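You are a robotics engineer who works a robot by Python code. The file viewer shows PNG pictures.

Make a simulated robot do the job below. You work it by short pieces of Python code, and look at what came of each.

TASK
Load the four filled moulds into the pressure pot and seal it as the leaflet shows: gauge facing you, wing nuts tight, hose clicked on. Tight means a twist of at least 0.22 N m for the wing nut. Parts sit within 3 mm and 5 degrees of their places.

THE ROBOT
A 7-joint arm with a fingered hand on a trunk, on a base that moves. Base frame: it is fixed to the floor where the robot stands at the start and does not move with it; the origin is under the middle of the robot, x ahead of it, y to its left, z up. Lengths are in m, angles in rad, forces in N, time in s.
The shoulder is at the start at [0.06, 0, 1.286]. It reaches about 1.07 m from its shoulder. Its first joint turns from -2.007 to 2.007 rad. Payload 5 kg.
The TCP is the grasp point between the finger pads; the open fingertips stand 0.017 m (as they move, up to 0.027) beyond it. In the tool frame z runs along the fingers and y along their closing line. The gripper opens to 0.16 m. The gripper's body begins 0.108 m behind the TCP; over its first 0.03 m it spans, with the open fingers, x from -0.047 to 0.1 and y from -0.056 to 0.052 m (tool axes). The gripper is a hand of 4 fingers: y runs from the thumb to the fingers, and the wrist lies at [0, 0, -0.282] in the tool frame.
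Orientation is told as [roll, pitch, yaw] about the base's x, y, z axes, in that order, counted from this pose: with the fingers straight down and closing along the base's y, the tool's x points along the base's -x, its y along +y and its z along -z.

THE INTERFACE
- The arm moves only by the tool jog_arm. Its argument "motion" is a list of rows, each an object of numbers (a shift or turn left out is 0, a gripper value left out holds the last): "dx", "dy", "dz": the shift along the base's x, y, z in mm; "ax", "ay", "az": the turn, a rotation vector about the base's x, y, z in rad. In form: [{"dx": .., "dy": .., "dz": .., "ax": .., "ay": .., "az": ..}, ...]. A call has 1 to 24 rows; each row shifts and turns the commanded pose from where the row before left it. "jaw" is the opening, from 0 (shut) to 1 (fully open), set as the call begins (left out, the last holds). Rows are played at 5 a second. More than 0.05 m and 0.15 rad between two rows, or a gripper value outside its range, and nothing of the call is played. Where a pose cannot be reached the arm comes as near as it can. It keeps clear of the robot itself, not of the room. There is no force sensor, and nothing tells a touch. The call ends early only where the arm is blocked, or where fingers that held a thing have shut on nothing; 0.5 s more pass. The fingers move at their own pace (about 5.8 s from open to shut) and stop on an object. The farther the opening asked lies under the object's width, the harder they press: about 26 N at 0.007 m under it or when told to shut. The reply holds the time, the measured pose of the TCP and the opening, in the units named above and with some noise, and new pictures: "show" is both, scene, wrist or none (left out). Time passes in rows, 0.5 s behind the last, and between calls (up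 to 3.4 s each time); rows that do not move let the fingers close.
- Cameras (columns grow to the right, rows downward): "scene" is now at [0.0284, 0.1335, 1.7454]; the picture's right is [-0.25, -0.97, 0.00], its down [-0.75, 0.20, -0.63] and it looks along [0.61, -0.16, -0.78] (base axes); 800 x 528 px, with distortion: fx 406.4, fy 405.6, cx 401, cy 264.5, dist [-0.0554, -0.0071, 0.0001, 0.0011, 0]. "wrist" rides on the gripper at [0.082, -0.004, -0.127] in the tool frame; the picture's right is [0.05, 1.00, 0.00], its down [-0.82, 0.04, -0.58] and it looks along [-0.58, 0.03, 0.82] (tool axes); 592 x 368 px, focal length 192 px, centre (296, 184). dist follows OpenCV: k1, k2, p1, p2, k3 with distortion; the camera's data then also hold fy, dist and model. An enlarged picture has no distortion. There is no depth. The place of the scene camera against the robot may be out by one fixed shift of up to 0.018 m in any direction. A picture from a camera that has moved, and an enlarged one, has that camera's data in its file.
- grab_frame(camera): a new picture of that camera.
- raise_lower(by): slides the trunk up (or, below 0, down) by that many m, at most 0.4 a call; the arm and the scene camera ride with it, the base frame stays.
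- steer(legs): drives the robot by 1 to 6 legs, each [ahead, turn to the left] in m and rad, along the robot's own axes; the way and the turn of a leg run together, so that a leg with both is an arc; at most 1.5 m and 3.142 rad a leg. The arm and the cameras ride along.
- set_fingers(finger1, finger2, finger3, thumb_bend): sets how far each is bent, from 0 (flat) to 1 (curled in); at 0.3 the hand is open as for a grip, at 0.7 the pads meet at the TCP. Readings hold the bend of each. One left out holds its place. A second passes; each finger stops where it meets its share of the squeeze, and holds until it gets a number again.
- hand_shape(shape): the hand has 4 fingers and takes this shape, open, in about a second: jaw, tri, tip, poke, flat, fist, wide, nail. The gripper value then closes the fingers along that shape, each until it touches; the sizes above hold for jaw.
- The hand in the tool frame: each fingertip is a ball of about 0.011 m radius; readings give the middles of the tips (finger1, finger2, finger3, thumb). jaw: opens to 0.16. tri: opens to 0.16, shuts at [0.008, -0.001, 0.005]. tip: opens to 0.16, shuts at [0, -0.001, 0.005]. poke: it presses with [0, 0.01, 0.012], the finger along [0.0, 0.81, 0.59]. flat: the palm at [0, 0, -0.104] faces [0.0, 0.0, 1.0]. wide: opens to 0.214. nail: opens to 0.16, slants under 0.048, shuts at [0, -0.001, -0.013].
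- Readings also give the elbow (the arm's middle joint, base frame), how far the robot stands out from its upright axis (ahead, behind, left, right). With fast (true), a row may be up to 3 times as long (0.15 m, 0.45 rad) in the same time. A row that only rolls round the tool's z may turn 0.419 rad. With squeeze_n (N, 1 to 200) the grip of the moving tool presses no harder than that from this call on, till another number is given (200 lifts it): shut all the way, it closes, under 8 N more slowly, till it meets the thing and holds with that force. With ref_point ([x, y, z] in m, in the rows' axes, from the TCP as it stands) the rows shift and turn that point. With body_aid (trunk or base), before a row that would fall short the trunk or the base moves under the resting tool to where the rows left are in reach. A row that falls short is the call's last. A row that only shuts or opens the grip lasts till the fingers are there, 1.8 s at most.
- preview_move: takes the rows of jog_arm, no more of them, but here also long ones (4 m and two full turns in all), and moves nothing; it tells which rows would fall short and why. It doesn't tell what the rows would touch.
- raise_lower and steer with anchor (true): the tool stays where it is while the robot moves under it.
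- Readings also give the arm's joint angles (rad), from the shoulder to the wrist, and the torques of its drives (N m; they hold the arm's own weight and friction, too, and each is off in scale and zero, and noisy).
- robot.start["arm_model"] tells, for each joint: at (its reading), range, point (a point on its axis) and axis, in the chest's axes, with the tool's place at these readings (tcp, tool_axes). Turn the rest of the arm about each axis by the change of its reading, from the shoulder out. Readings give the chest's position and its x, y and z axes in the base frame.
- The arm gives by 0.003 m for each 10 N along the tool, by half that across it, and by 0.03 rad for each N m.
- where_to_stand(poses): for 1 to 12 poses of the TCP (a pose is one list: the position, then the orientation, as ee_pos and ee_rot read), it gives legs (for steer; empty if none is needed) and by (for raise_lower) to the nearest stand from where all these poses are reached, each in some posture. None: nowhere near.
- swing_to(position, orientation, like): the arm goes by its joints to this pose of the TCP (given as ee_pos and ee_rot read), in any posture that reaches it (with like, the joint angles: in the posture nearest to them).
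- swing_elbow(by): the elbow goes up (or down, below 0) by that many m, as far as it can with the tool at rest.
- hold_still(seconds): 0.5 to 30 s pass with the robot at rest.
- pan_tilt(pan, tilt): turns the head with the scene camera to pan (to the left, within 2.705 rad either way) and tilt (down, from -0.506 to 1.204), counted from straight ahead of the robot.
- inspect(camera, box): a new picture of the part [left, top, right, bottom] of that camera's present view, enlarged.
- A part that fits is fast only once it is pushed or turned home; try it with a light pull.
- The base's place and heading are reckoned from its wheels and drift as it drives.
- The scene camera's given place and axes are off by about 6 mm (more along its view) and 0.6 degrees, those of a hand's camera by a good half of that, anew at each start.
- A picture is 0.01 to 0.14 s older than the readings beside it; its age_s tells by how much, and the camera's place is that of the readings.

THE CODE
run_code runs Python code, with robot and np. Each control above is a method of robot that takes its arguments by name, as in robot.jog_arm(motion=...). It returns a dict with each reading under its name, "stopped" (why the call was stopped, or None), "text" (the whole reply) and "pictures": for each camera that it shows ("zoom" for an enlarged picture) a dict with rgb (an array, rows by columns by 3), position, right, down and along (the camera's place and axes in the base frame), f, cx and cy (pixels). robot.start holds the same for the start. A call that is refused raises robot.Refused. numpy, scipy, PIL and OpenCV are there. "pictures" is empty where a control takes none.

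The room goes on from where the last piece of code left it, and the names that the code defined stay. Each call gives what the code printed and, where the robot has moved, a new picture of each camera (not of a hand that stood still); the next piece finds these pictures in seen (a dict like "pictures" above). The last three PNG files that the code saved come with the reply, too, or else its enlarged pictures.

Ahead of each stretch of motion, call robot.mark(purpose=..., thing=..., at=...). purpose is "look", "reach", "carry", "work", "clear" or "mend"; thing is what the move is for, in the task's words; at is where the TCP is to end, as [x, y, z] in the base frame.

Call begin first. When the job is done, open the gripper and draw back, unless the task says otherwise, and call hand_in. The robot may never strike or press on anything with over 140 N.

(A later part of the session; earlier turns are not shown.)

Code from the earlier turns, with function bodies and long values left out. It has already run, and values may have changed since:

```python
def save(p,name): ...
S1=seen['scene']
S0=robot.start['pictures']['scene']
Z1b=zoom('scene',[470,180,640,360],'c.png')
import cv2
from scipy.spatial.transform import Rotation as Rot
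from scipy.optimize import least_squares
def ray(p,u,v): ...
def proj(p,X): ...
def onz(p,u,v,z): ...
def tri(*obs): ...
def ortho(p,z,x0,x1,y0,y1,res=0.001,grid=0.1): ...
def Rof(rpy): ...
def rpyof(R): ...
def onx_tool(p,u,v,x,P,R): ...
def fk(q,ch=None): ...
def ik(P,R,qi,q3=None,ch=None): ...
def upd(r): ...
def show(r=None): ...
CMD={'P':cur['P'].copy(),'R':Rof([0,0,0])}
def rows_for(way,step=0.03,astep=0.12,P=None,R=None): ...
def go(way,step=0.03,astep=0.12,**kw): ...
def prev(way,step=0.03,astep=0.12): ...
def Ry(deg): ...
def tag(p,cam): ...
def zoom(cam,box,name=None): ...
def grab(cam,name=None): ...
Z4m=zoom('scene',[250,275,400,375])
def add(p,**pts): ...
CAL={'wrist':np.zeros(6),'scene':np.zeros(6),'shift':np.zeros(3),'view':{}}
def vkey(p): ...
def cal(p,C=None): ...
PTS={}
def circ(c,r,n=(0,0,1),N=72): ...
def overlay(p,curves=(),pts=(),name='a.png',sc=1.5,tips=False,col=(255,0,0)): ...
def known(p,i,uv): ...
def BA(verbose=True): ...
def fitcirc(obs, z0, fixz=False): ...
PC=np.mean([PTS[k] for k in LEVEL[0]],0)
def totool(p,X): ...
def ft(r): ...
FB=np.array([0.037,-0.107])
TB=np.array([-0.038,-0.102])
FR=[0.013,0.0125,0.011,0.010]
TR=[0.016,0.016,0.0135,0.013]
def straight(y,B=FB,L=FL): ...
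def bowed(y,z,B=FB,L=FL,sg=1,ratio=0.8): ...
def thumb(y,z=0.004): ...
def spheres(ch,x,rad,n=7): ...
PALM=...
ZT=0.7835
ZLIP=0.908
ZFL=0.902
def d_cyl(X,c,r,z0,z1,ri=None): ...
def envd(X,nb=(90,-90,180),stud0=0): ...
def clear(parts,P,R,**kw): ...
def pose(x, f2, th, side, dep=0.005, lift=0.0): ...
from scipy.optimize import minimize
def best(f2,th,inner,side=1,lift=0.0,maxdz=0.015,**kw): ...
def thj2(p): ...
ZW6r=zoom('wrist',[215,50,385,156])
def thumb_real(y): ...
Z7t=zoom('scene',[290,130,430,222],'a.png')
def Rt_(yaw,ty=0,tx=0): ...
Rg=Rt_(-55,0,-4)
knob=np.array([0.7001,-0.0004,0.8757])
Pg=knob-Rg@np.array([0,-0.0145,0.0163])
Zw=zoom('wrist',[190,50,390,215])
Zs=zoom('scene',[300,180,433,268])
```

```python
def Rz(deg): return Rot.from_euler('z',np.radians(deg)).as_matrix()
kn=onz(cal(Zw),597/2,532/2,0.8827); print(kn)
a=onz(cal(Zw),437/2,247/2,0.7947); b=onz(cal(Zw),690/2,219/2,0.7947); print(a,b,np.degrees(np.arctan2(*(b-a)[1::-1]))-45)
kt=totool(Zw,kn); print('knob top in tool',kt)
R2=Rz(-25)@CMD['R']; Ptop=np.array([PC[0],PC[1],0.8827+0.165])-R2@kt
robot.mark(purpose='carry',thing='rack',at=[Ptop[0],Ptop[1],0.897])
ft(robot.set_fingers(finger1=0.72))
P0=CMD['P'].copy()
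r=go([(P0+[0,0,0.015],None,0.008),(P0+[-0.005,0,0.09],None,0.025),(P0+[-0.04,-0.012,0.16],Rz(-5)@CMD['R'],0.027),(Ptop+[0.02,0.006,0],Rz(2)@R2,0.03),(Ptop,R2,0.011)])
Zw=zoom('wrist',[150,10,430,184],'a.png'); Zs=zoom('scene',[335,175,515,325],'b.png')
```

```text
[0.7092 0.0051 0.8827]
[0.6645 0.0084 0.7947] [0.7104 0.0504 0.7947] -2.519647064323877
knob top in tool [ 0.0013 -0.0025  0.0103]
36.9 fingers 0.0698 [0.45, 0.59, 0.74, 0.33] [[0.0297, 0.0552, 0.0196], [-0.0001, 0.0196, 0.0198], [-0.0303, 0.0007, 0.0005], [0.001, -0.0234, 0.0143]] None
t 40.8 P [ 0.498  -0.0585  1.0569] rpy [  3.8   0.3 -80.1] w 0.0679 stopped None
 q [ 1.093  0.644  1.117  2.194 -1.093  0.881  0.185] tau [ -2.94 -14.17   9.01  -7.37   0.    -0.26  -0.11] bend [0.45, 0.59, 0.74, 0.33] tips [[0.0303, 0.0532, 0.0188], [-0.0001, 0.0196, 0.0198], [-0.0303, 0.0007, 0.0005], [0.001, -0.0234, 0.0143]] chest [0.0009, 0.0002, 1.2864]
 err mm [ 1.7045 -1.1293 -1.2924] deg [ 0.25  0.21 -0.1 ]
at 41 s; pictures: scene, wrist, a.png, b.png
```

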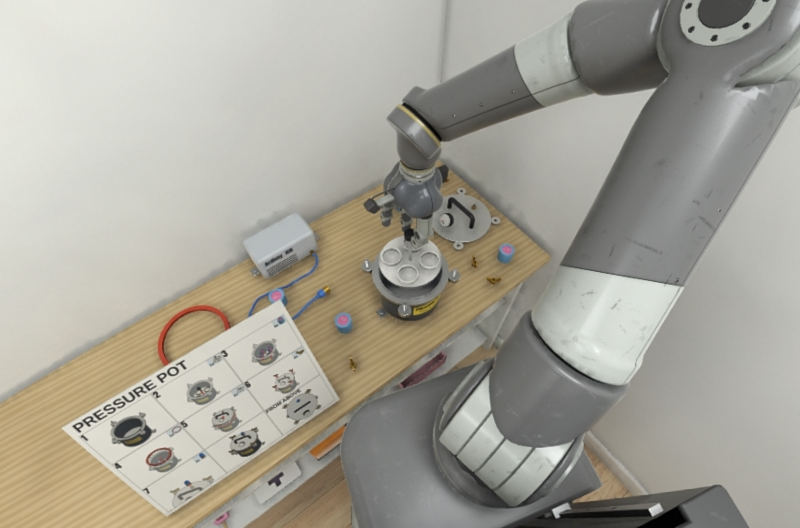

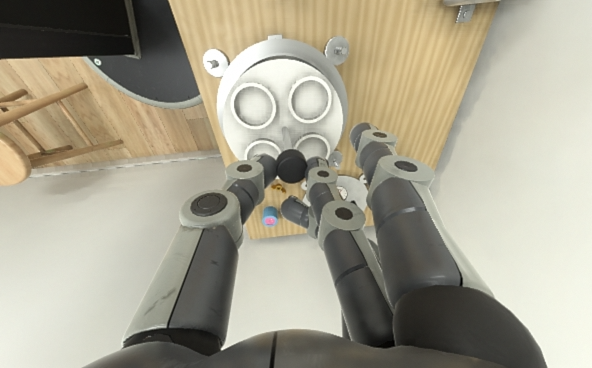

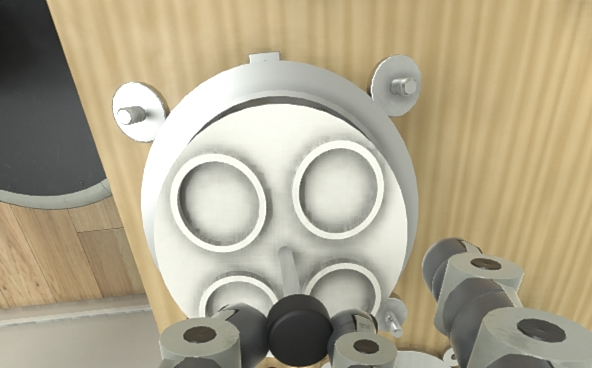

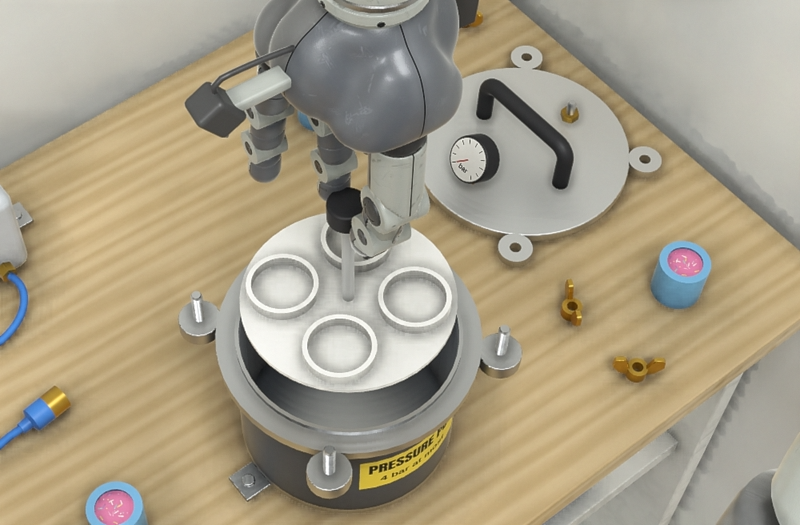

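```python
def refine(p,**pts):
    # local pose correction of one view from known landmarks
    k=vkey(p)
    def f(v):
        C=dict(CAL); C['view']={k:v}; q=cal(p,C)
        return np.concatenate([(proj(q,[PTS[n] for n in pts])-np.array(list(pts.values()))).ravel()/0.8, v/([0.001]*3+[0.002]*3)])
    e0=f(np.zeros(6)); s=least_squares(f,np.zeros(6),x_scale=0.001); CAL['view'][k]=s.x; print(p['cam'],'px before',(e0[:-6]*0.8).round(1),'after',(s.fun[:-6]*0.8).round(1),'corr',s.x)
refine(Zw,sFL=(124,115),sBL=(409,87),sBR=(398,331)); refine(Zs,sBL=(196,295),sFR=(504,330),sFL=(329,451),eA=(515,246),eB=(645,158),eC=(527,57))
rg=[tri((cal(Zw),218,203),(cal(Zs),340,346)),tri((cal(Zw),338,189),(cal(Zs),282,284)),tri((cal(Zw),241,310),(cal(Zs),415,297))]
for x in rg: print(x)
c=(rg[1][0]+rg[2][0])/2; print('centre',c,c[:2]-PC[:2],'ang',np.degrees(np.arctan2(*(rg[1][0]-rg[2][0])[1::-1])))
print(tri((cal(Zw),286,252),(cal(Zs),349,295)))
```

```text
wrist px before [-5.1  1.2 -2.2 -1.  -2.1  1.9] after [-0.6  0.7  0.4 -0.9 -0.4  0.8] corr [-0.0016 -0.0004  0.0016 -0.0001  0.0008  0.001 ]
scene px before [-0.5 -0.8  0.3 -1.4  0.6 -0.8 -0.   0.9 -0.3  0.7 -0.7 -0.4] after [-0.5 -0.4  0.3 -1.   0.6 -0.3  0.2  1.1 -0.1  0.8 -0.5 -0.3] corr [ 0.0005 -0.0006  0.0002  0.0006  0.0002  0.    ]
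(array([ 0.4546, -0.0348,  0.9596]), [0.0004, 0.0004])
(array([ 0.5146, -0.016 ,  0.9561]), [0.0006, 0.0006])
(array([ 0.4741, -0.0945,  0.9574]), [0.0003, 0.0003])
centre [ 0.4944 -0.0552  0.9568] [0.     0.0012] ang 62.72318130557529
(array([ 0.4948, -0.0562,  0.9502]), [0.0003, 0.0003])
at 41 s; pictures: none, as the robot has not moved
```

```python
P0=CMD['P']+[0,-0.0007,0]
r=go([(P0+[0,0,-0.05],None,0.017),(P0+[0,0,-0.115],None,0.017)])
Zw=zoom('wrist',[110,10,470,234],'a.png'); Zs=zoom('scene',[335,205,495,325],'b.png')
```

```text
t 42.6 P [ 0.496  -0.0562  0.9411] rpy [  3.9   0.5 -80. ] w 0.0679 stopped None
 q [ 0.869  0.827  0.82   2.194 -1.361  0.677  0.496] tau [ -2.37 -18.77   9.18  -4.47  -0.12  -0.38  -0.08] bend [0.45, 0.59, 0.74, 0.33] tips [[0.0303, 0.0532, 0.0188], [-0.0001, 0.0196, 0.0198], [-0.0303, 0.0007, 0.0005], [0.001, -0.0234, 0.0143]] chest [0.0006, 0.0002, 1.2859]
 err mm [-0.2955  1.8707 -2.0924] deg [ 0.43  0.18 -0.04]
at 43 s; pictures: scene, wrist, a.png, b.png
```

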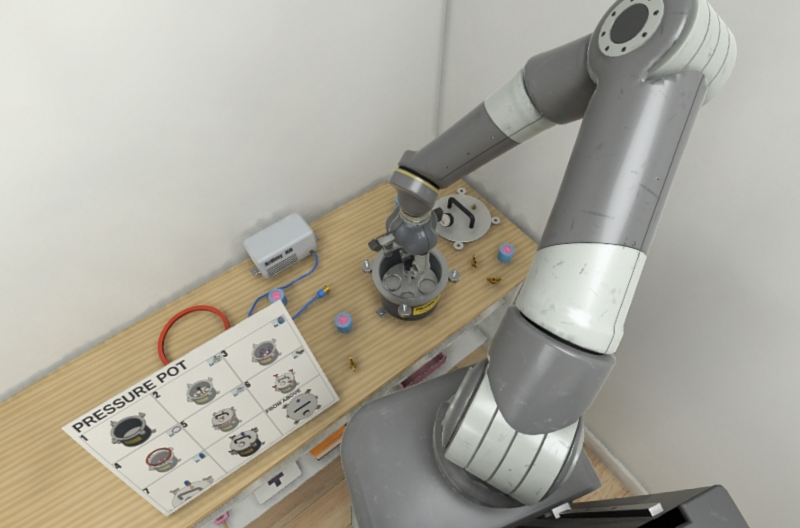

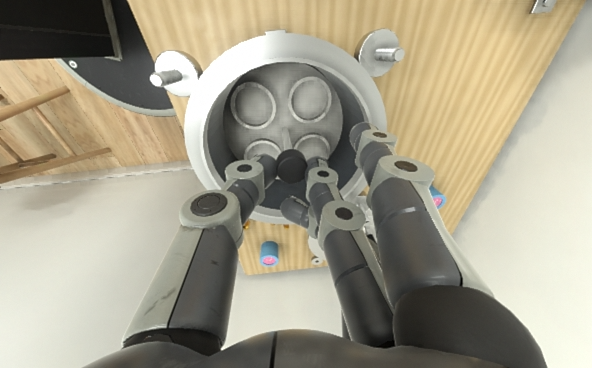

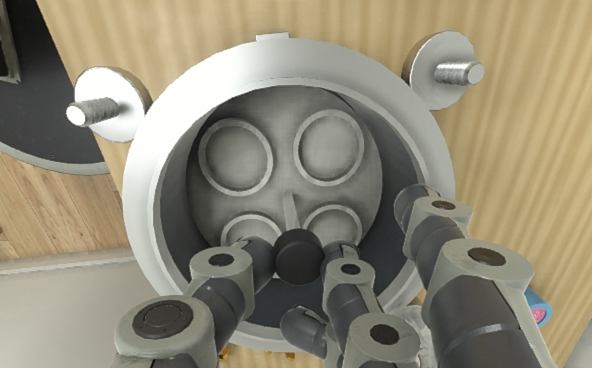

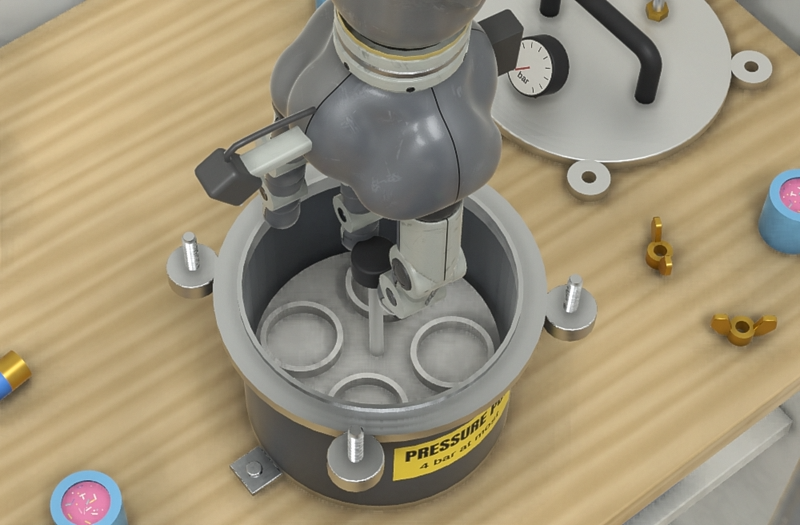

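```python
refine(Zw,sFL=(76,114),sBL=(475,73)); refine(Zs,sBL=(189,236),sFR=(575,280),sFL=(355,432),eA=(589,177),eB=(751,66))
print(onx_tool(cal(Zw),443,206,0.041,Zw['P'],Zw['R']),onx_tool(cal(Zw),486,257,0.0427,Zw['P'],Zw['R']))
print('f2',onx_tool(cal(Zw),351,269,0.011,Zw['P'],Zw['R']),onx_tool(cal(Zw),385,334,0.0127,Zw['P'],Zw['R']))
print('th',onx_tool(cal(Zw),221,259,0.013,Zw['P'],Zw['R']),onx_tool(cal(Zw),163,315,0.017,Zw['P'],Zw['R']))
rL=tri((cal(Zw),331,148),(cal(Zs),299,336)); pb=tri((cal(Zw),289,197),(cal(Zs),376,349)); print(rL,pb,PC)
j3=onx_tool(cal(Zw),443,206,0.041,Zw['P'],Zw['R']); j3[0]=0.03
for t in (j3,Zw['tips'][0]):
    X=Zw['P']+Zw['R']@t; print(X,np.linalg.norm((X-PC)[:2]))
overlay(Zw,[circ([PC[0],PC[1],ZLIP],0.076),circ([PC[0],PC[1],ZLIP],0.0795),circ([PC[0],PC[1],ZFL],0.092),circ([PC[0],PC[1],pb[0][2]],0.072)],name='a.png',sc=2)
overlay(Zs,[circ([PC[0],PC[1],ZLIP],0.076),circ([PC[0],PC[1],ZFL],0.092),circ([PC[0],PC[1],pb[0][2]],0.072)],name='b.png')
```

```text
wrist px before [-4.8  0.1 -1.7 -1. ] after [-0.3  0.2  0.  -0.2] corr [-0.0011 -0.      0.0007  0.0001  0.0003  0.0008]
scene px before [-1.2 -0.5 -0.3 -1.4  0.7 -1.1 -0.8 -0.5 -0.3 -0.1] after [-0.9  0.2  0.  -0.6  1.  -0.3 -0.4  0.1  0.2  0.6] corr [ 0.0003 -0.0003  0.0002  0.0001  0.0001  0.0006]
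[ 0.041   0.0522 -0.011 ] [ 0.0427  0.048  -0.0531]
f2 [ 0.011   0.021  -0.0106] [ 0.0127  0.0267 -0.0524]
th [ 0.013  -0.0349 -0.01  ] [ 0.017  -0.0433 -0.0518]
(array([ 0.5138, -0.0147,  0.8401]), [0.0002, 0.0002]) (array([ 0.4926, -0.0547,  0.8363]), [0.0003, 0.0003]) [ 0.4944 -0.0564  0.9305]
[ 0.5414 -0.0179  0.9558] 0.06082534500519167
[ 0.5443 -0.0168  0.9262] 0.06370975887014055
at 43 s; pictures: a.png, b.png
```

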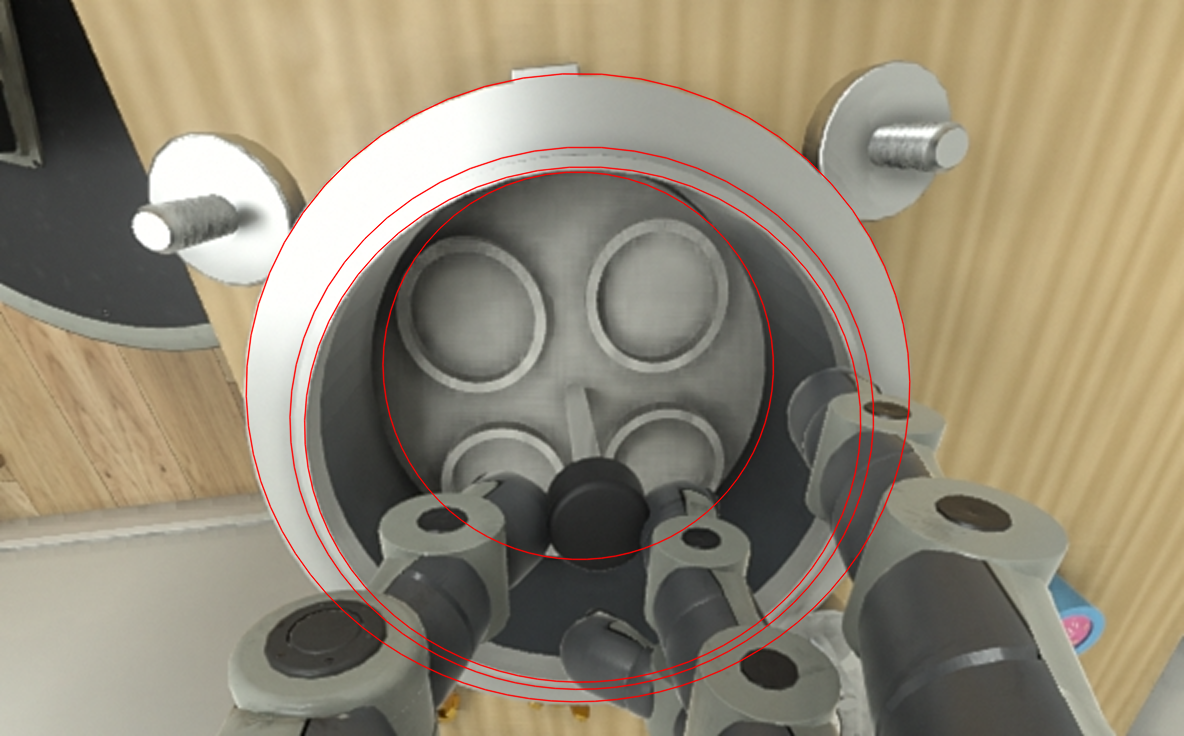

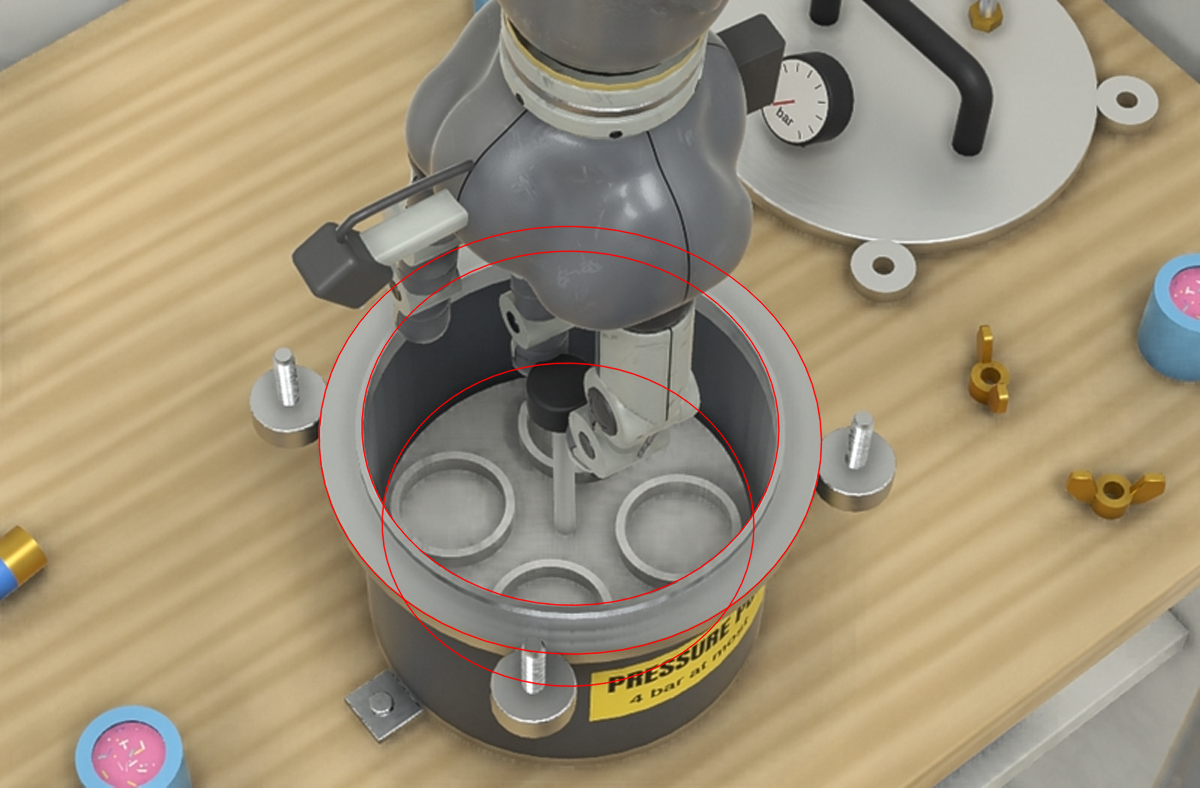

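```python
Zw0=Zw
P0=CMD['P']+[0.001,-0.0014,0]
r=go([(P0+[0,0,-0.02],None,0.011),(P0+[0,0,-0.036],None,0.008),(P0+[0,0,-0.0445],None,0.003)])
Zw=zoom('wrist',[110,10,470,234],'a.png'); Zs=zoom('scene',[335,205,495,325],'b.png')
def shift(pa,pb,box):
    a=cv2.cvtColor(pa['rgb'],cv2.COLOR_RGB2GRAY).astype(np.float32); b=cv2.cvtColor(pb['rgb'],cv2.COLOR_RGB2GRAY).astype(np.float32)
    l,t,r_,bt=box; m=20; l0,t0=max(l-m,0),max(t-m,0)
    res=cv2.matchTemplate(b[t0:bt+m,l0:r_+m],a[t:bt,l:r_],cv2.TM_CCOEFF_NORMED); _,mx,_,(x,y)=cv2.minMaxLoc(res)
    def sub(v): return 0.5*(v[0]-v[2])/(v[0]-2*v[1]+v[2]) if len(v)==3 else 0
    return np.array([x+sub(res[y,max(x-1,0):x+2])+l0-l,y+sub(res[max(y-1,0):y+2,x])+t0-t]),round(mx,2)
print(shift(Zw0,Zw,(200,120,365,190)))
```

```text
t 44.3 P [ 0.4979 -0.0597  0.9005] rpy [  4.3   0.2 -80. ] w 0.068 stopped None
 q [ 0.801  0.906  0.721  2.168 -1.491  0.609  0.627] tau [ -2.95 -20.45   8.18  -3.06  -0.2   -0.41   0.01] bend [0.45, 0.59, 0.74, 0.33] tips [[0.0303, 0.0532, 0.0188], [-0.0001, 0.0196, 0.0198], [-0.0303, 0.0007, 0.0005], [0.001, -0.0234, 0.0143]] chest [0.0005, 0.0002, 1.2861]
 err mm [ 0.6045 -0.2293  1.8076] deg [ 0.22 -0.26  0.01]
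(array([ 3.1069, -0.493 ], dtype=float32), 0.92)
at 44 s; pictures: scene, wrist, a.png, b.png
```

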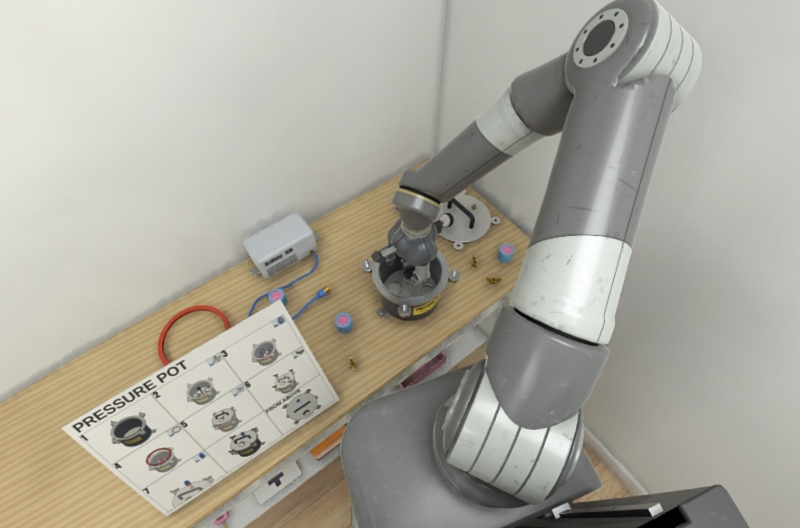

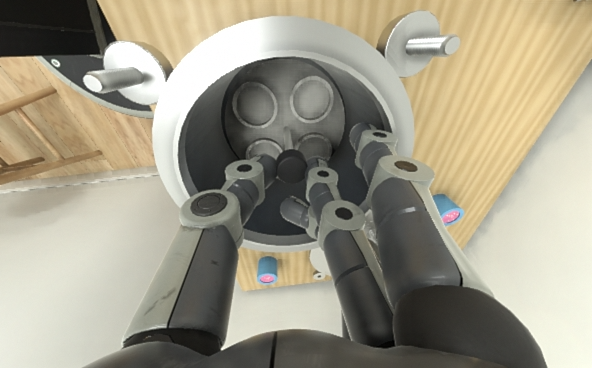

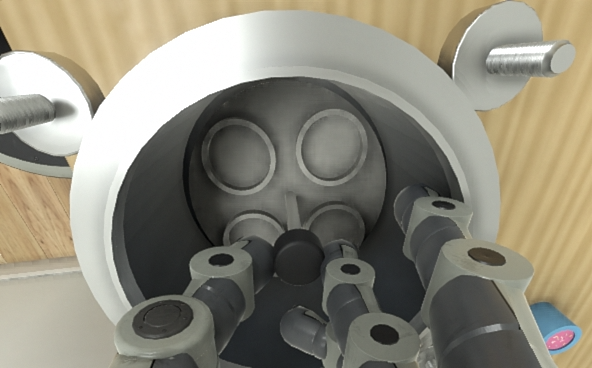

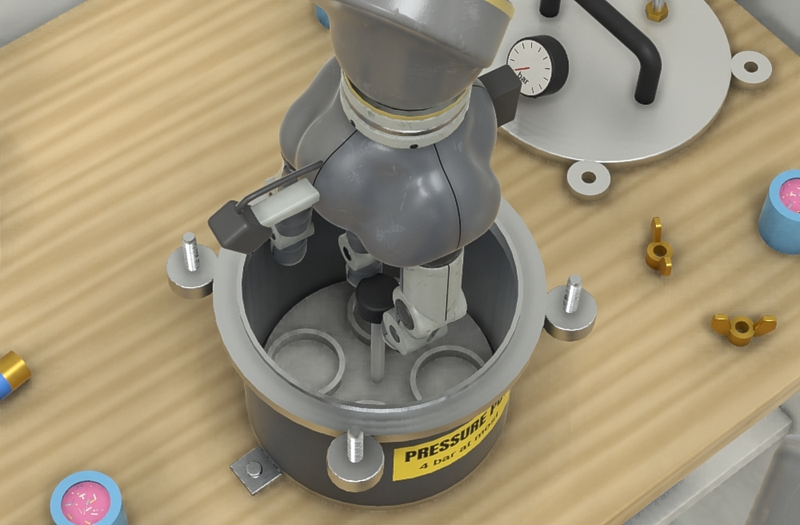

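```python
Wf=grab('wrist'); Zw2=zoom('wrist',[200,50,380,162]); Zs2=zoom('scene',[345,235,478,323])
refine(Wf,sFL=(92.5,83),sBL=(452,45)); refine(Zs,sBL=(189,236),sFR=(575,280),sFL=(355,432),eA=(589,177),eB=(751,66))
rL=tri((cal(Zw),333,147),(cal(Zs),303,363)); pb=tri((cal(Zw),291,196),(cal(Zs),377,376)); print(rL,pb,PC)
print(tri((cal(Zw),298,262),(cal(Zs),376,291)))
def ringc(a,z): return np.array([PC[0]+0.0438*np.cos(np.radians(a)),PC[1]+0.0438*np.sin(np.radians(a)),z])
cv=[circ([PC[0],PC[1],0.7915],0.072)]+[circ(ringc(62.7+90*k,0.798),0.024) for k in range(4)]
overlay(Zw2,cv,name='a.png',sc=2); overlay(Zs2,cv,name='b.png')
```

```text
wrist px before [-0.9  3.9 -4.3  4. ] after [-0.1  0.2 -0.2  0.1] corr [-0.0008 -0.0015 -0.0001  0.0001  0.0002  0.0002]
scene px before [-1.2 -0.3 -0.4 -1.3  0.7 -1.  -0.9 -0.4 -0.4  0.1] after [-0.8  0.2 -0.  -0.6  1.  -0.3 -0.4  0.1  0.2  0.6] corr [ 0.0003 -0.0004  0.0002  0.0002  0.0001  0.0006]
(array([ 0.5171, -0.017 ,  0.8009]), [0.0001, 0.0001]) (array([ 0.4967, -0.057 ,  0.7947]), [0.0001, 0.0001]) [ 0.4944 -0.0564  0.9305]
(array([ 0.4955, -0.0547,  0.8951]), [0.0003, 0.0003])
at 44 s; pictures: a.png, b.png
```

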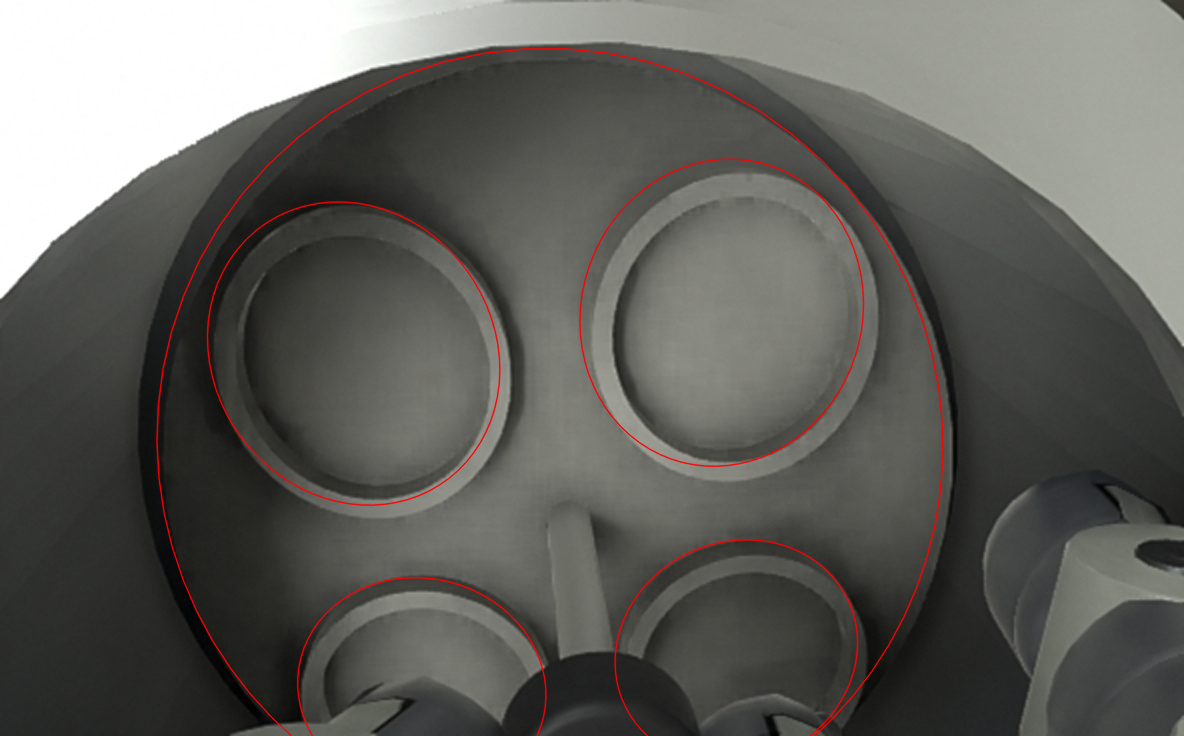

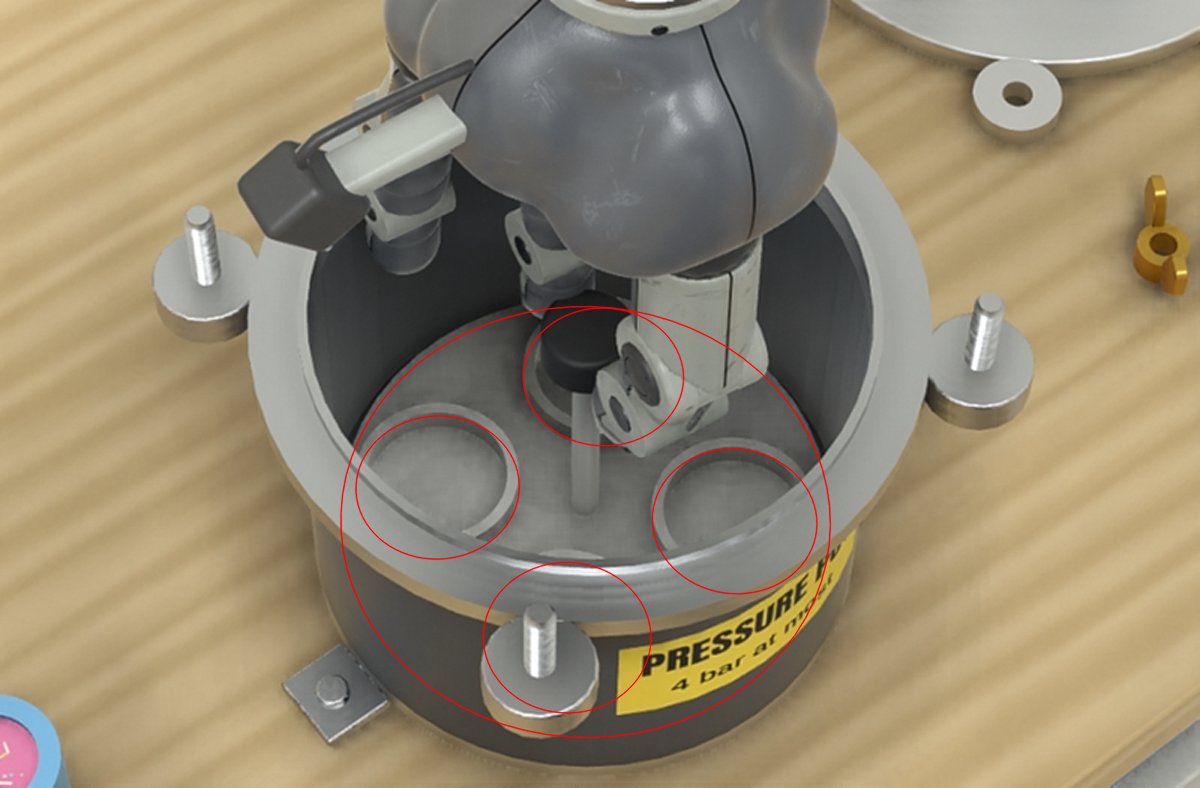

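```python
ZERO=dict(dx=0.,dy=0.,dz=0.)
r=upd(robot.jog_arm(motion=[dict(dz=-0.5),ZERO,ZERO],squeeze_n=3)); CMD['P']=CMD['P']+[0,0,-0.0005]; show()
Zw3=zoom('wrist',[200,50,380,162]); Zs3=zoom('scene',[345,235,478,323]); Wf=grab('wrist')
print(shift(Zw2,Zw3,(290,80,445,245)),shift(Zs2,Zs3,(245,265,350,345)))
overlay(Zw3,[],name='a.png',sc=2)
```

```text
t 45.4 P [ 0.4979 -0.0598  0.9003] rpy [  4.2   0.2 -80. ] w 0.0612 stopped None
 q [ 0.801  0.908  0.721  2.168 -1.491  0.609  0.625] tau [ -3.19 -20.03   8.23  -3.35  -0.07  -0.39  -0.08] bend [0.49, 0.59, 0.74, 0.32] tips [[0.0301, 0.0451, 0.019], [-0.0001, 0.0196, 0.0198], [-0.0303, 0.0007, 0.0005], [0.001, -0.0234, 0.0143]] chest [0.0006, 0.0002, 1.2861]
(array([ 1.285 , -0.3454], dtype=float32), 0.99) (array([-0.2038, -0.2844], dtype=float32), 0.99)
at 45 s; pictures: scene, wrist, a.png
```

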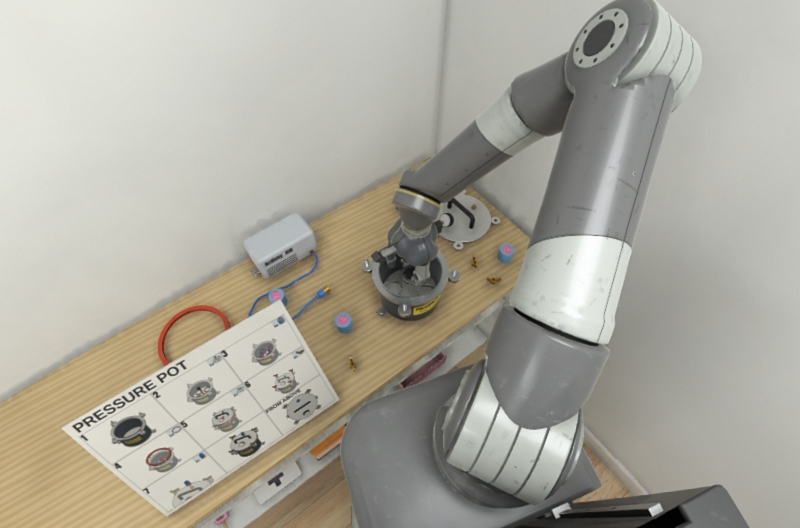

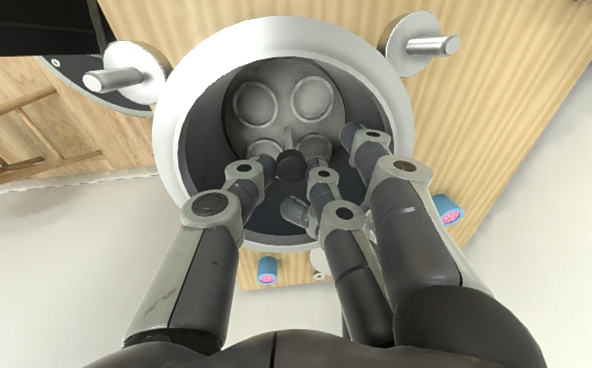

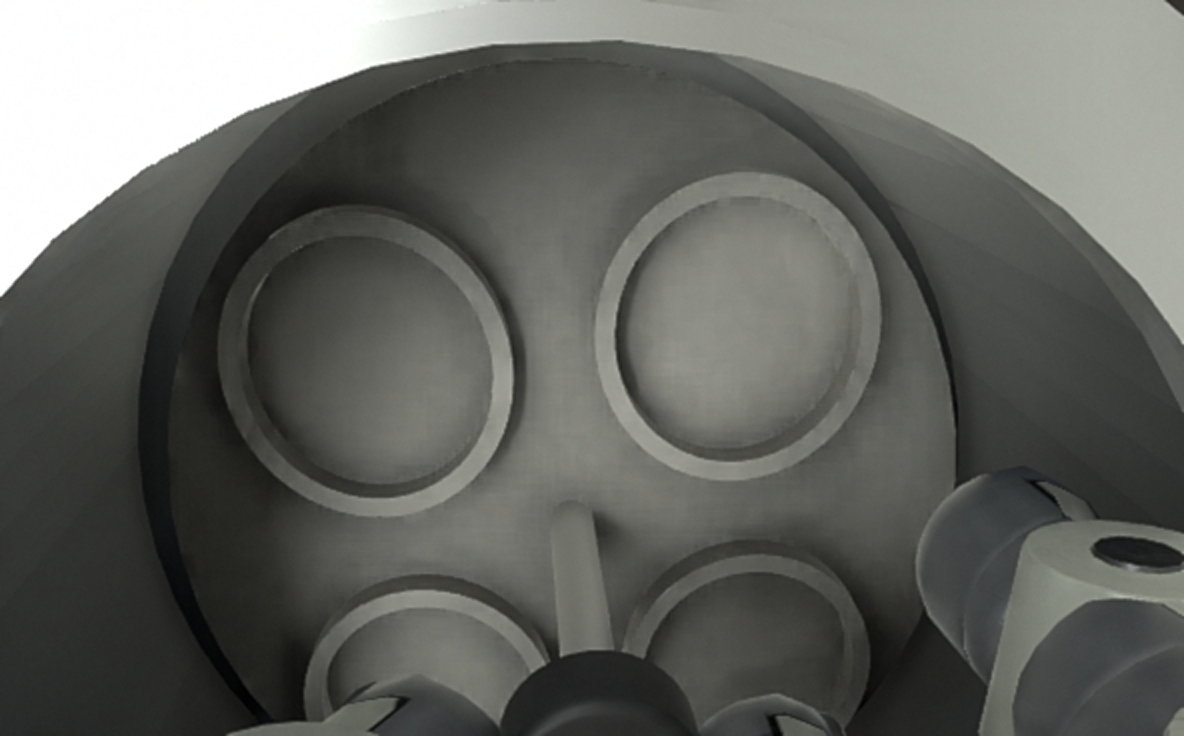

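```python
robot.mark(purpose='clear',thing='rack',at=[CMD['P'][0],CMD['P'][1],0.98])
r=upd(robot.jog_arm(motion=[dict(dz=-0.5)],squeeze_n=1.5)); CMD['P']=CMD['P']+[0,0,-0.0005]
ft(robot.set_fingers(thumb_bend=0.3))
Zw4=zoom('wrist',[200,50,380,162]); Zs4=zoom('scene',[345,235,478,323]); Wf=grab('wrist')
print(shift(Zw2,Zw4,(290,80,445,245)),shift(Zs2,Zs4,(245,265,350,345)))
overlay(Zw4,[],name='a.png',sc=2)
```

```text
47.3 fingers 0.065 [0.53, 0.6, 0.74, 0.31] [[0.0301, 0.0389, 0.0189], [0.0, 0.0172, 0.0192], [-0.0303, 0.0007, 0.0005], [-0.0001, -0.0349, 0.0171]] None
(array([-7.9677,  0.0106], dtype=float32), 0.97) (array([3.4174, 4.2525], dtype=float32), 0.95)
at 47 s; pictures: scene, wrist, a.png
```

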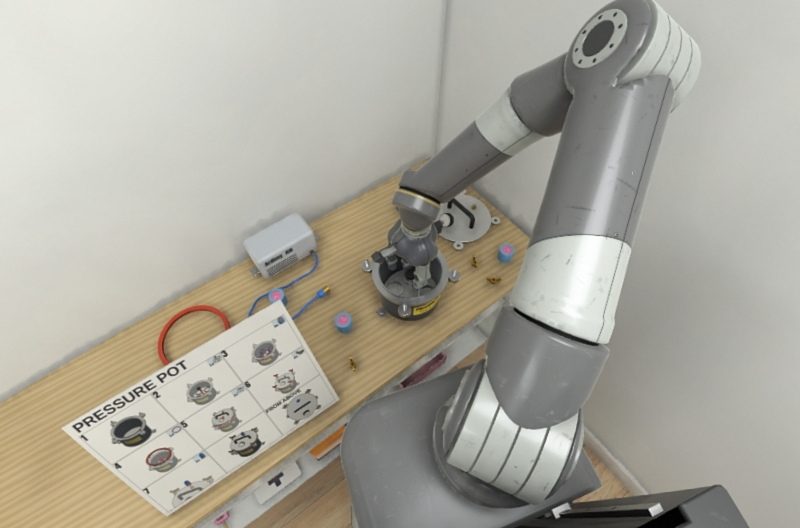

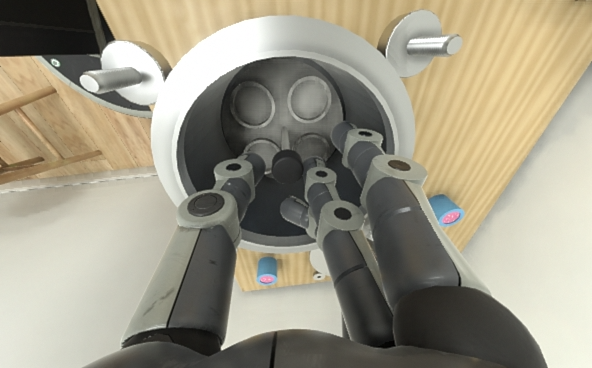

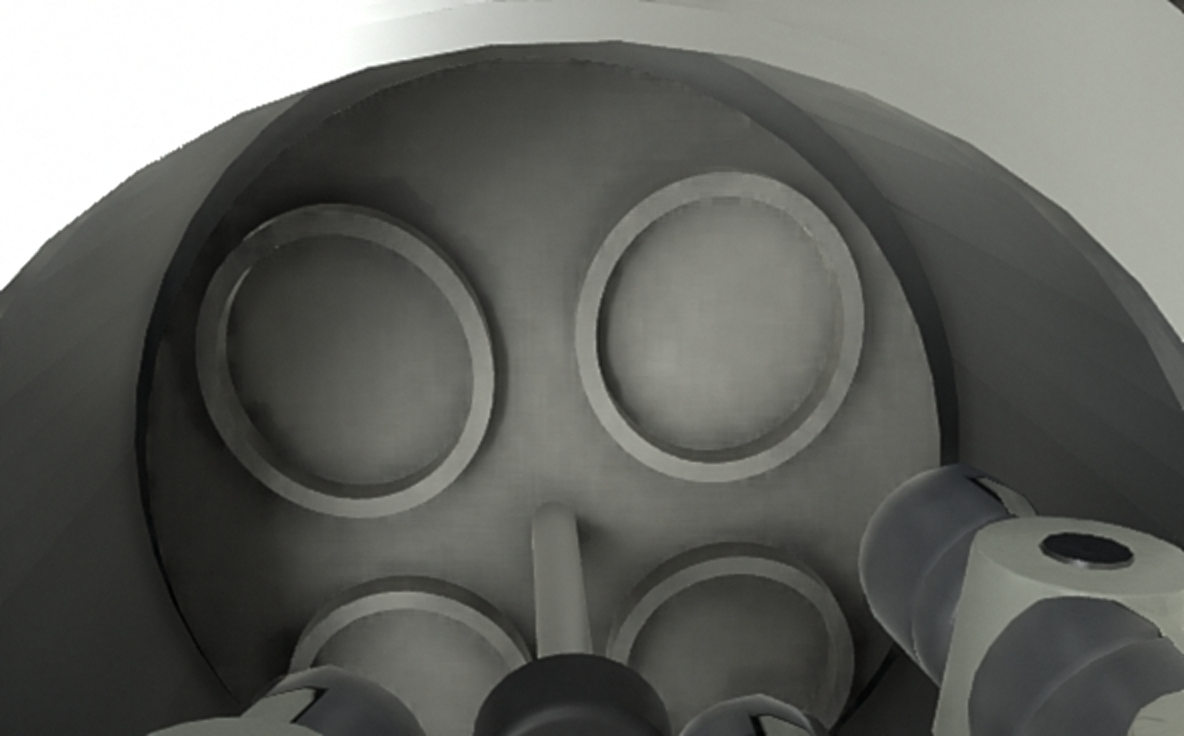

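```python
P0=CMD['P']+CMD['R']@np.array([0,0.003,0])
r=go([(P0+[0,0,0.002],None),(P0+[0,0,0.025],None,0.012),(P0+[0,0,0.075],None,0.025)])
print(tri((cal(S1),519,247),(cal(S0),302,343),(cal(Z4m),169,128),(cal(Z1b),293,198)))
robot.mark(purpose='reach',thing='mould',at=[0.464,0.13,0.83])
ft(robot.set_fingers(finger1=0.3))
r=go([((0.48,0.03,0.975),Rt_(-75,3,-3.5),0.03)],squeeze_n=200)
Zs=zoom('scene',[345,235,478,323],'a.png'); Zw=zoom('wrist',[130,40,430,226],'b.png')
```

```text
t 48.9 P [ 0.502  -0.0582  0.9706] rpy [  4.2   0.2 -80. ] w 0.0803 stopped None
 q [ 0.916  0.784  0.887  2.189 -1.293  0.724  0.414] tau [ -3.31 -17.24   8.8   -5.12   0.01  -0.18  -0.11] bend [0.53, 0.6, 0.74, 0.29] tips [[0.0301, 0.0389, 0.0189], [0.0005, 0.0178, 0.0186], [-0.0303, 0.0007, 0.0005], [0.0007, -0.0518, 0.017]] chest [0.0009, 0.0001, 1.2861]
 err mm [ 1.7573  0.751  -2.3017] deg [ 0.2  -0.15  0.01]
(array([0.4277, 0.2322, 1.0591]), [0.0018, 0.0016, 0.0012, 0.0008])
49.9 fingers 0.0829 [0.52, 0.6, 0.74, 0.29] [[0.0293, 0.0399, 0.0184], [0.0005, 0.0178, 0.0186], [-0.0303, 0.0007, 0.0005], [0.0003, -0.0532, 0.0177]] None
t 51.2 P [0.482  0.0301 0.9713] rpy [  3.6   2.8 -74.9] w 0.1546 stopped None
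 q [ 0.796  0.787  0.942  2.243 -1.29   0.723  0.513] tau [ -2.52 -16.68   9.18  -4.38   0.05  -0.36  -0.11] bend [0.38, 0.6, 0.74, 0.3] tips [[0.0298, 0.0718, 0.0133], [0.0005, 0.0178, 0.0186], [-0.0303, 0.0007, 0.0005], [0.0005, -0.0946, 0.0043]] chest [0.0001, 0.0004, 1.2866]
 err mm [ 2.   0.1 -3.7] deg [-0.23 -0.12  0.05]
at 51 s; pictures: scene, wrist, a.png, b.png
```

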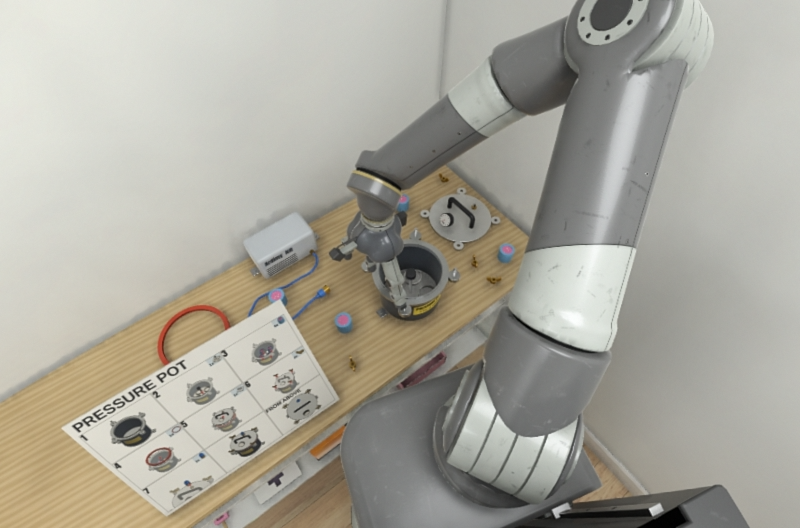

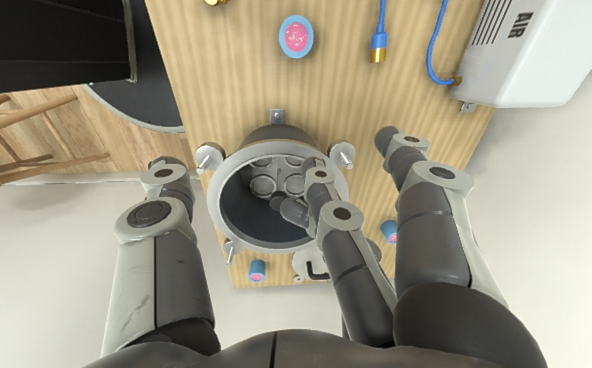

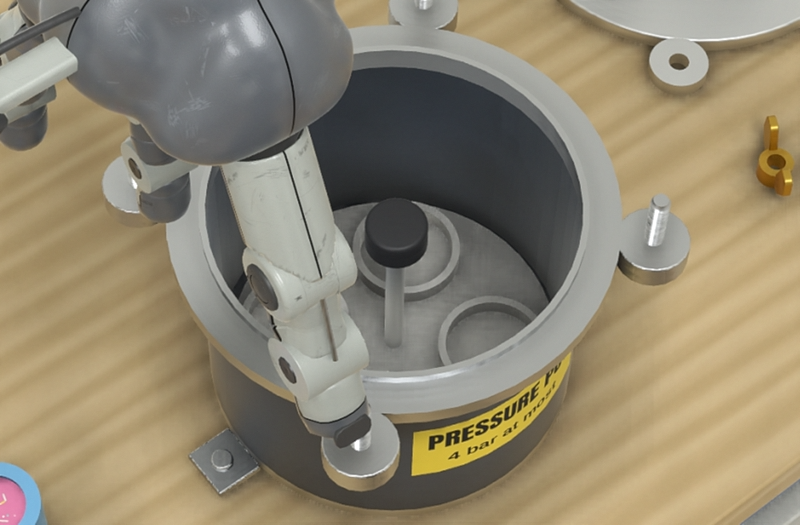

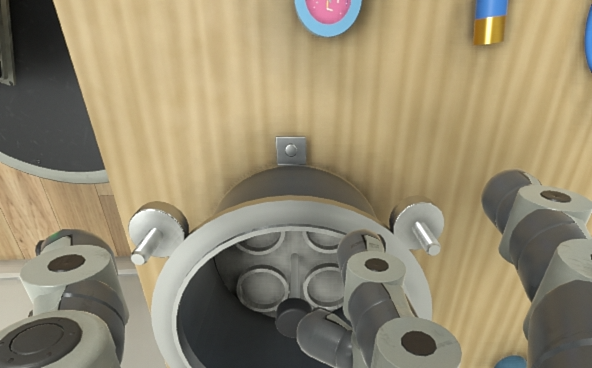

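```python
refine(Zw,sFL=(138,259),sBL=(434,249)); refine(Zs,sFR=(661,201),eA=(679,61),N2=(775,161))
Zwm=zoom('wrist',[240,0,420,112],'a.png'); Zwr=zoom('wrist',[220,140,340,215],'b.png')
print('knob',tri((cal(Zw),291,321),(cal(Zs),396,222)),'base',tri((cal(Zw),295,257),(cal(Zs),394,341)))
print('ring -117',tri((cal(Zw),263,291),(cal(Zs),494,345)),'ring -27',onz(cal(Zs),408,247,0.8005))
ZF=0.790; ZPL=0.7942; HM=0.0365
def envd(X,nb=(90,-90,180),stud0=0):
    D={'wall':d_cyl(X,(0,0),0.078,ZT,ZLIP,0.0748),'flange':d_cyl(X,(0,0),0.092,ZFL-0.006,ZFL,0.076),'post':d_cyl(X,(0,0),0.004,ZF,0.88),'knob':d_cyl(X,(0,0),0.013,0.875,0.889),'rings':X[:,2]-(ZPL+0.0065)}
    for k in range(4):
        a=np.radians(stud0+90*k); c=0.105*np.array([np.cos(a),np.sin(a)]); D['stud%d'%k]=np.minimum(d_cyl(X,c,0.004,0.9,0.931),d_cyl(X,c,0.015,0.89,0.905))
    for a in nb: D['nb%d'%a]=d_cyl(X,0.044*np.array([np.cos(np.radians(a)),np.sin(np.radians(a))]),0.02,ZF,ZPL+HM)
    return D
OUT=np.array([FB,[0.0696,-0.0601],[0.0844,-0.0214],[0.0903,0.0068]])
def best(f2,th,inner,outer=OUT,side=1,lift=0.0,maxdz=0.008,dep=0.006,**kw):
    parts={'f2':spheres(f2,0,FR),'th':spheres(th,0,TR),'out':spheres(outer,0.03*side,FR),'palm':PALM,'in':spheres(inner,-0.03*side,FR)}
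    def c(x):
        P,R,dz=pose(x,f2,th,side,dep,lift); return -min(clear(parts,P,R,**kw).values())+max(0,abs(dz)-maxdz)
    s=min((minimize(c,x0,method='Nelder-Mead',options=dict(xatol=2e-3,fatol=1e-5,initial_simplex=np.vstack([x0,np.array(x0)+0.1*np.eye(3)]))) for x0 in ([0,0.05,0],[0.2,0.1,-0.1])),key=lambda s:s.fun)
    P,R,dz=pose(s.x,f2,th,side,dep,lift); cl=clear(parts,P,R,**kw)
    return np.degrees(s.x).round(1),round(dz,4),[(k,round(v*1000,1)) for k,v in sorted(cl.items(),key=lambda t:t[1])[:5]]
def thumb2(y):
    T=np.array([[-0.0671,0.0144,-0.057,-0.055,-0.064,-0.012],[-0.0234,0.0143,-0.0433,-0.0518,-0.0349,-0.010]])
    v=[np.interp(y,T[:,0],T[:,i]) for i in range(6)]; v[1]=0.016; return np.array([TB,v[2:4],v[4:6],v[0:2]])
F3=bowed(0.0007,0.0005); print(F3)
for y2 in (0.018,0.021):
  for nb in ((90,180),(90,-90,180)):
    print(y2,nb,best(straight(y2),thumb2(y2-0.059),F3,nb=nb))
```

```text
wrist px before [-0.1 -1.   1.4 -0.3] after [-0.2 -0.3  0.3  0.2] corr [ 0.0001  0.0006  0.0004  0.0001 -0.0002 -0.0004]
scene px before [-1.5 -0.8 -1.1 -0.3  0.5 -0.3] after [-0.7 -0.3 -0.5  0.2  1.1  0.1] corr [ 0.0003  0.0003  0.0002 -0.0001  0.     -0.    ]
knob (array([ 0.4914, -0.0562,  0.8938]), [0.0017, 0.0017]) base (array([ 0.4931, -0.0579,  0.7933]), [0.0002, 0.0002])
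ring -117 (array([ 0.4726, -0.0967,  0.8009]), [0.0002, 0.0002]) ring -27 [ 0.5321 -0.0789  0.8005]
[[ 0.037  -0.107 ]
 [ 0.0452 -0.0506]
 [ 0.0244 -0.0135]
 [ 0.0007  0.0005]]
0.018 (90, 180) (array([13. ,  1.8, -6.4]), np.float64(0.004), [('th-wall', 4.1), ('in-wall', 4.1), ('out-flange', 4.1), ('th-nb90', 4.1), ('f2-wall', 4.7)])
0.018 (90, -90, 180) (array([13. ,  1.8, -6.4]), np.float64(0.004), [('th-wall', 4.1), ('in-wall', 4.1), ('out-flange', 4.1), ('th-nb90', 4.1), ('f2-wall', 4.7)])
0.021 (90, 180) (array([14.3,  1.9, -4.6]), np.float64(0.0018), [('out-flange', 3.8), ('f2-wall', 3.8), ('th-nb90', 3.9), ('in-wall', 4.0), ('th-wall', 5.0)])
0.021 (90, -90, 180) (array([14.3,  1.9, -4.6]), np.float64(0.0018), [('out-flange', 3.8), ('f2-wall', 3.8), ('th-nb90', 3.9), ('in-wall', 4.0), ('th-wall', 5.0)])
at 51 s; pictures: a.png, b.png
```

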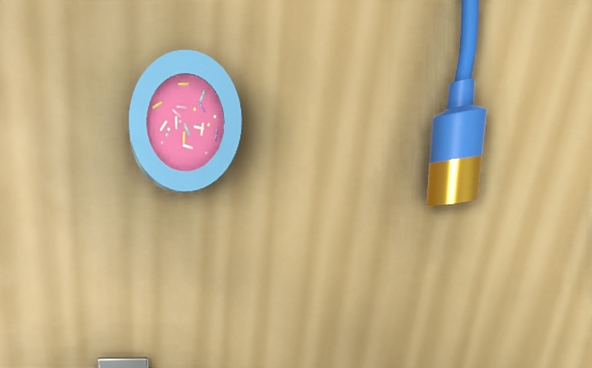

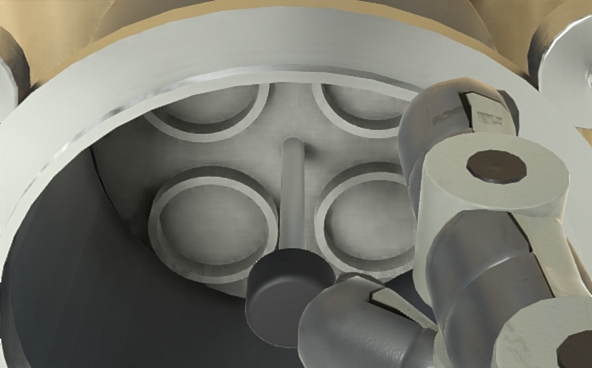

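```python
print(fitcirc([(Zwm,[(128.5,121),(185,49.5),(241.5,121),(185,191.5)])],0.8204,True),PTS['M1'])
MT=np.array([0,-0.0135,0.0175])  # mould axis point at pinch height, tool frame
Rg=Rt_(-85,2,-4.5); m=np.array([0.4636,0.1302,0.8204-0.007]); Pg=m-Rg@MT; print(Pg)
robot.mark(purpose='reach',thing='mould',at=Pg.tolist())
r=go([(np.array([Pg[0]+0.003,0.10,0.96]),Rg,0.03),(Pg+[0.004,0,0.08],None,0.03),(Pg+[0.003,0,0.025],None,0.028),(Pg,None,0.009)],squeeze_n=200)
Zw=zoom('wrist',[190,100,390,225]); Zs=zoom('scene',[280,270,413,358])
cv=[circ(m+[0,0,0.007],0.02)]
overlay(Zw,cv,tips=True,name='a.png',sc=1.5); overlay(Zs,cv,tips=True,name='b.png',sc=1.2)
```

```text
(array([0.4635, 0.1304, 0.8204, 0.0201]), 0.0) [0.4636 0.1302 0.8204]
[0.4757 0.1306 0.8319]
t 53.6 P [0.4744 0.1302 0.8309] rpy [  4.6   2.1 -84.8] w 0.1733 stopped None
 q [ 0.293  1.051  0.613  2.133 -1.789  0.559  1.424] tau [ -3.36 -20.25   8.68  -1.67  -0.02  -0.13  -0.09] bend [0.3, 0.6, 0.74, 0.3] tips [[0.0293, 0.0903, 0.0069], [0.0002, 0.0181, 0.0187], [-0.0303, 0.0007, 0.0005], [-0.0002, -0.0956, 0.003]] chest [0.0006, 0.0006, 1.2866]
 err mm [-1.2956 -0.4099 -0.994 ] deg [ 0.07 -0.08  0.2 ]
at 54 s; pictures: scene, wrist, a.png, b.png
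```

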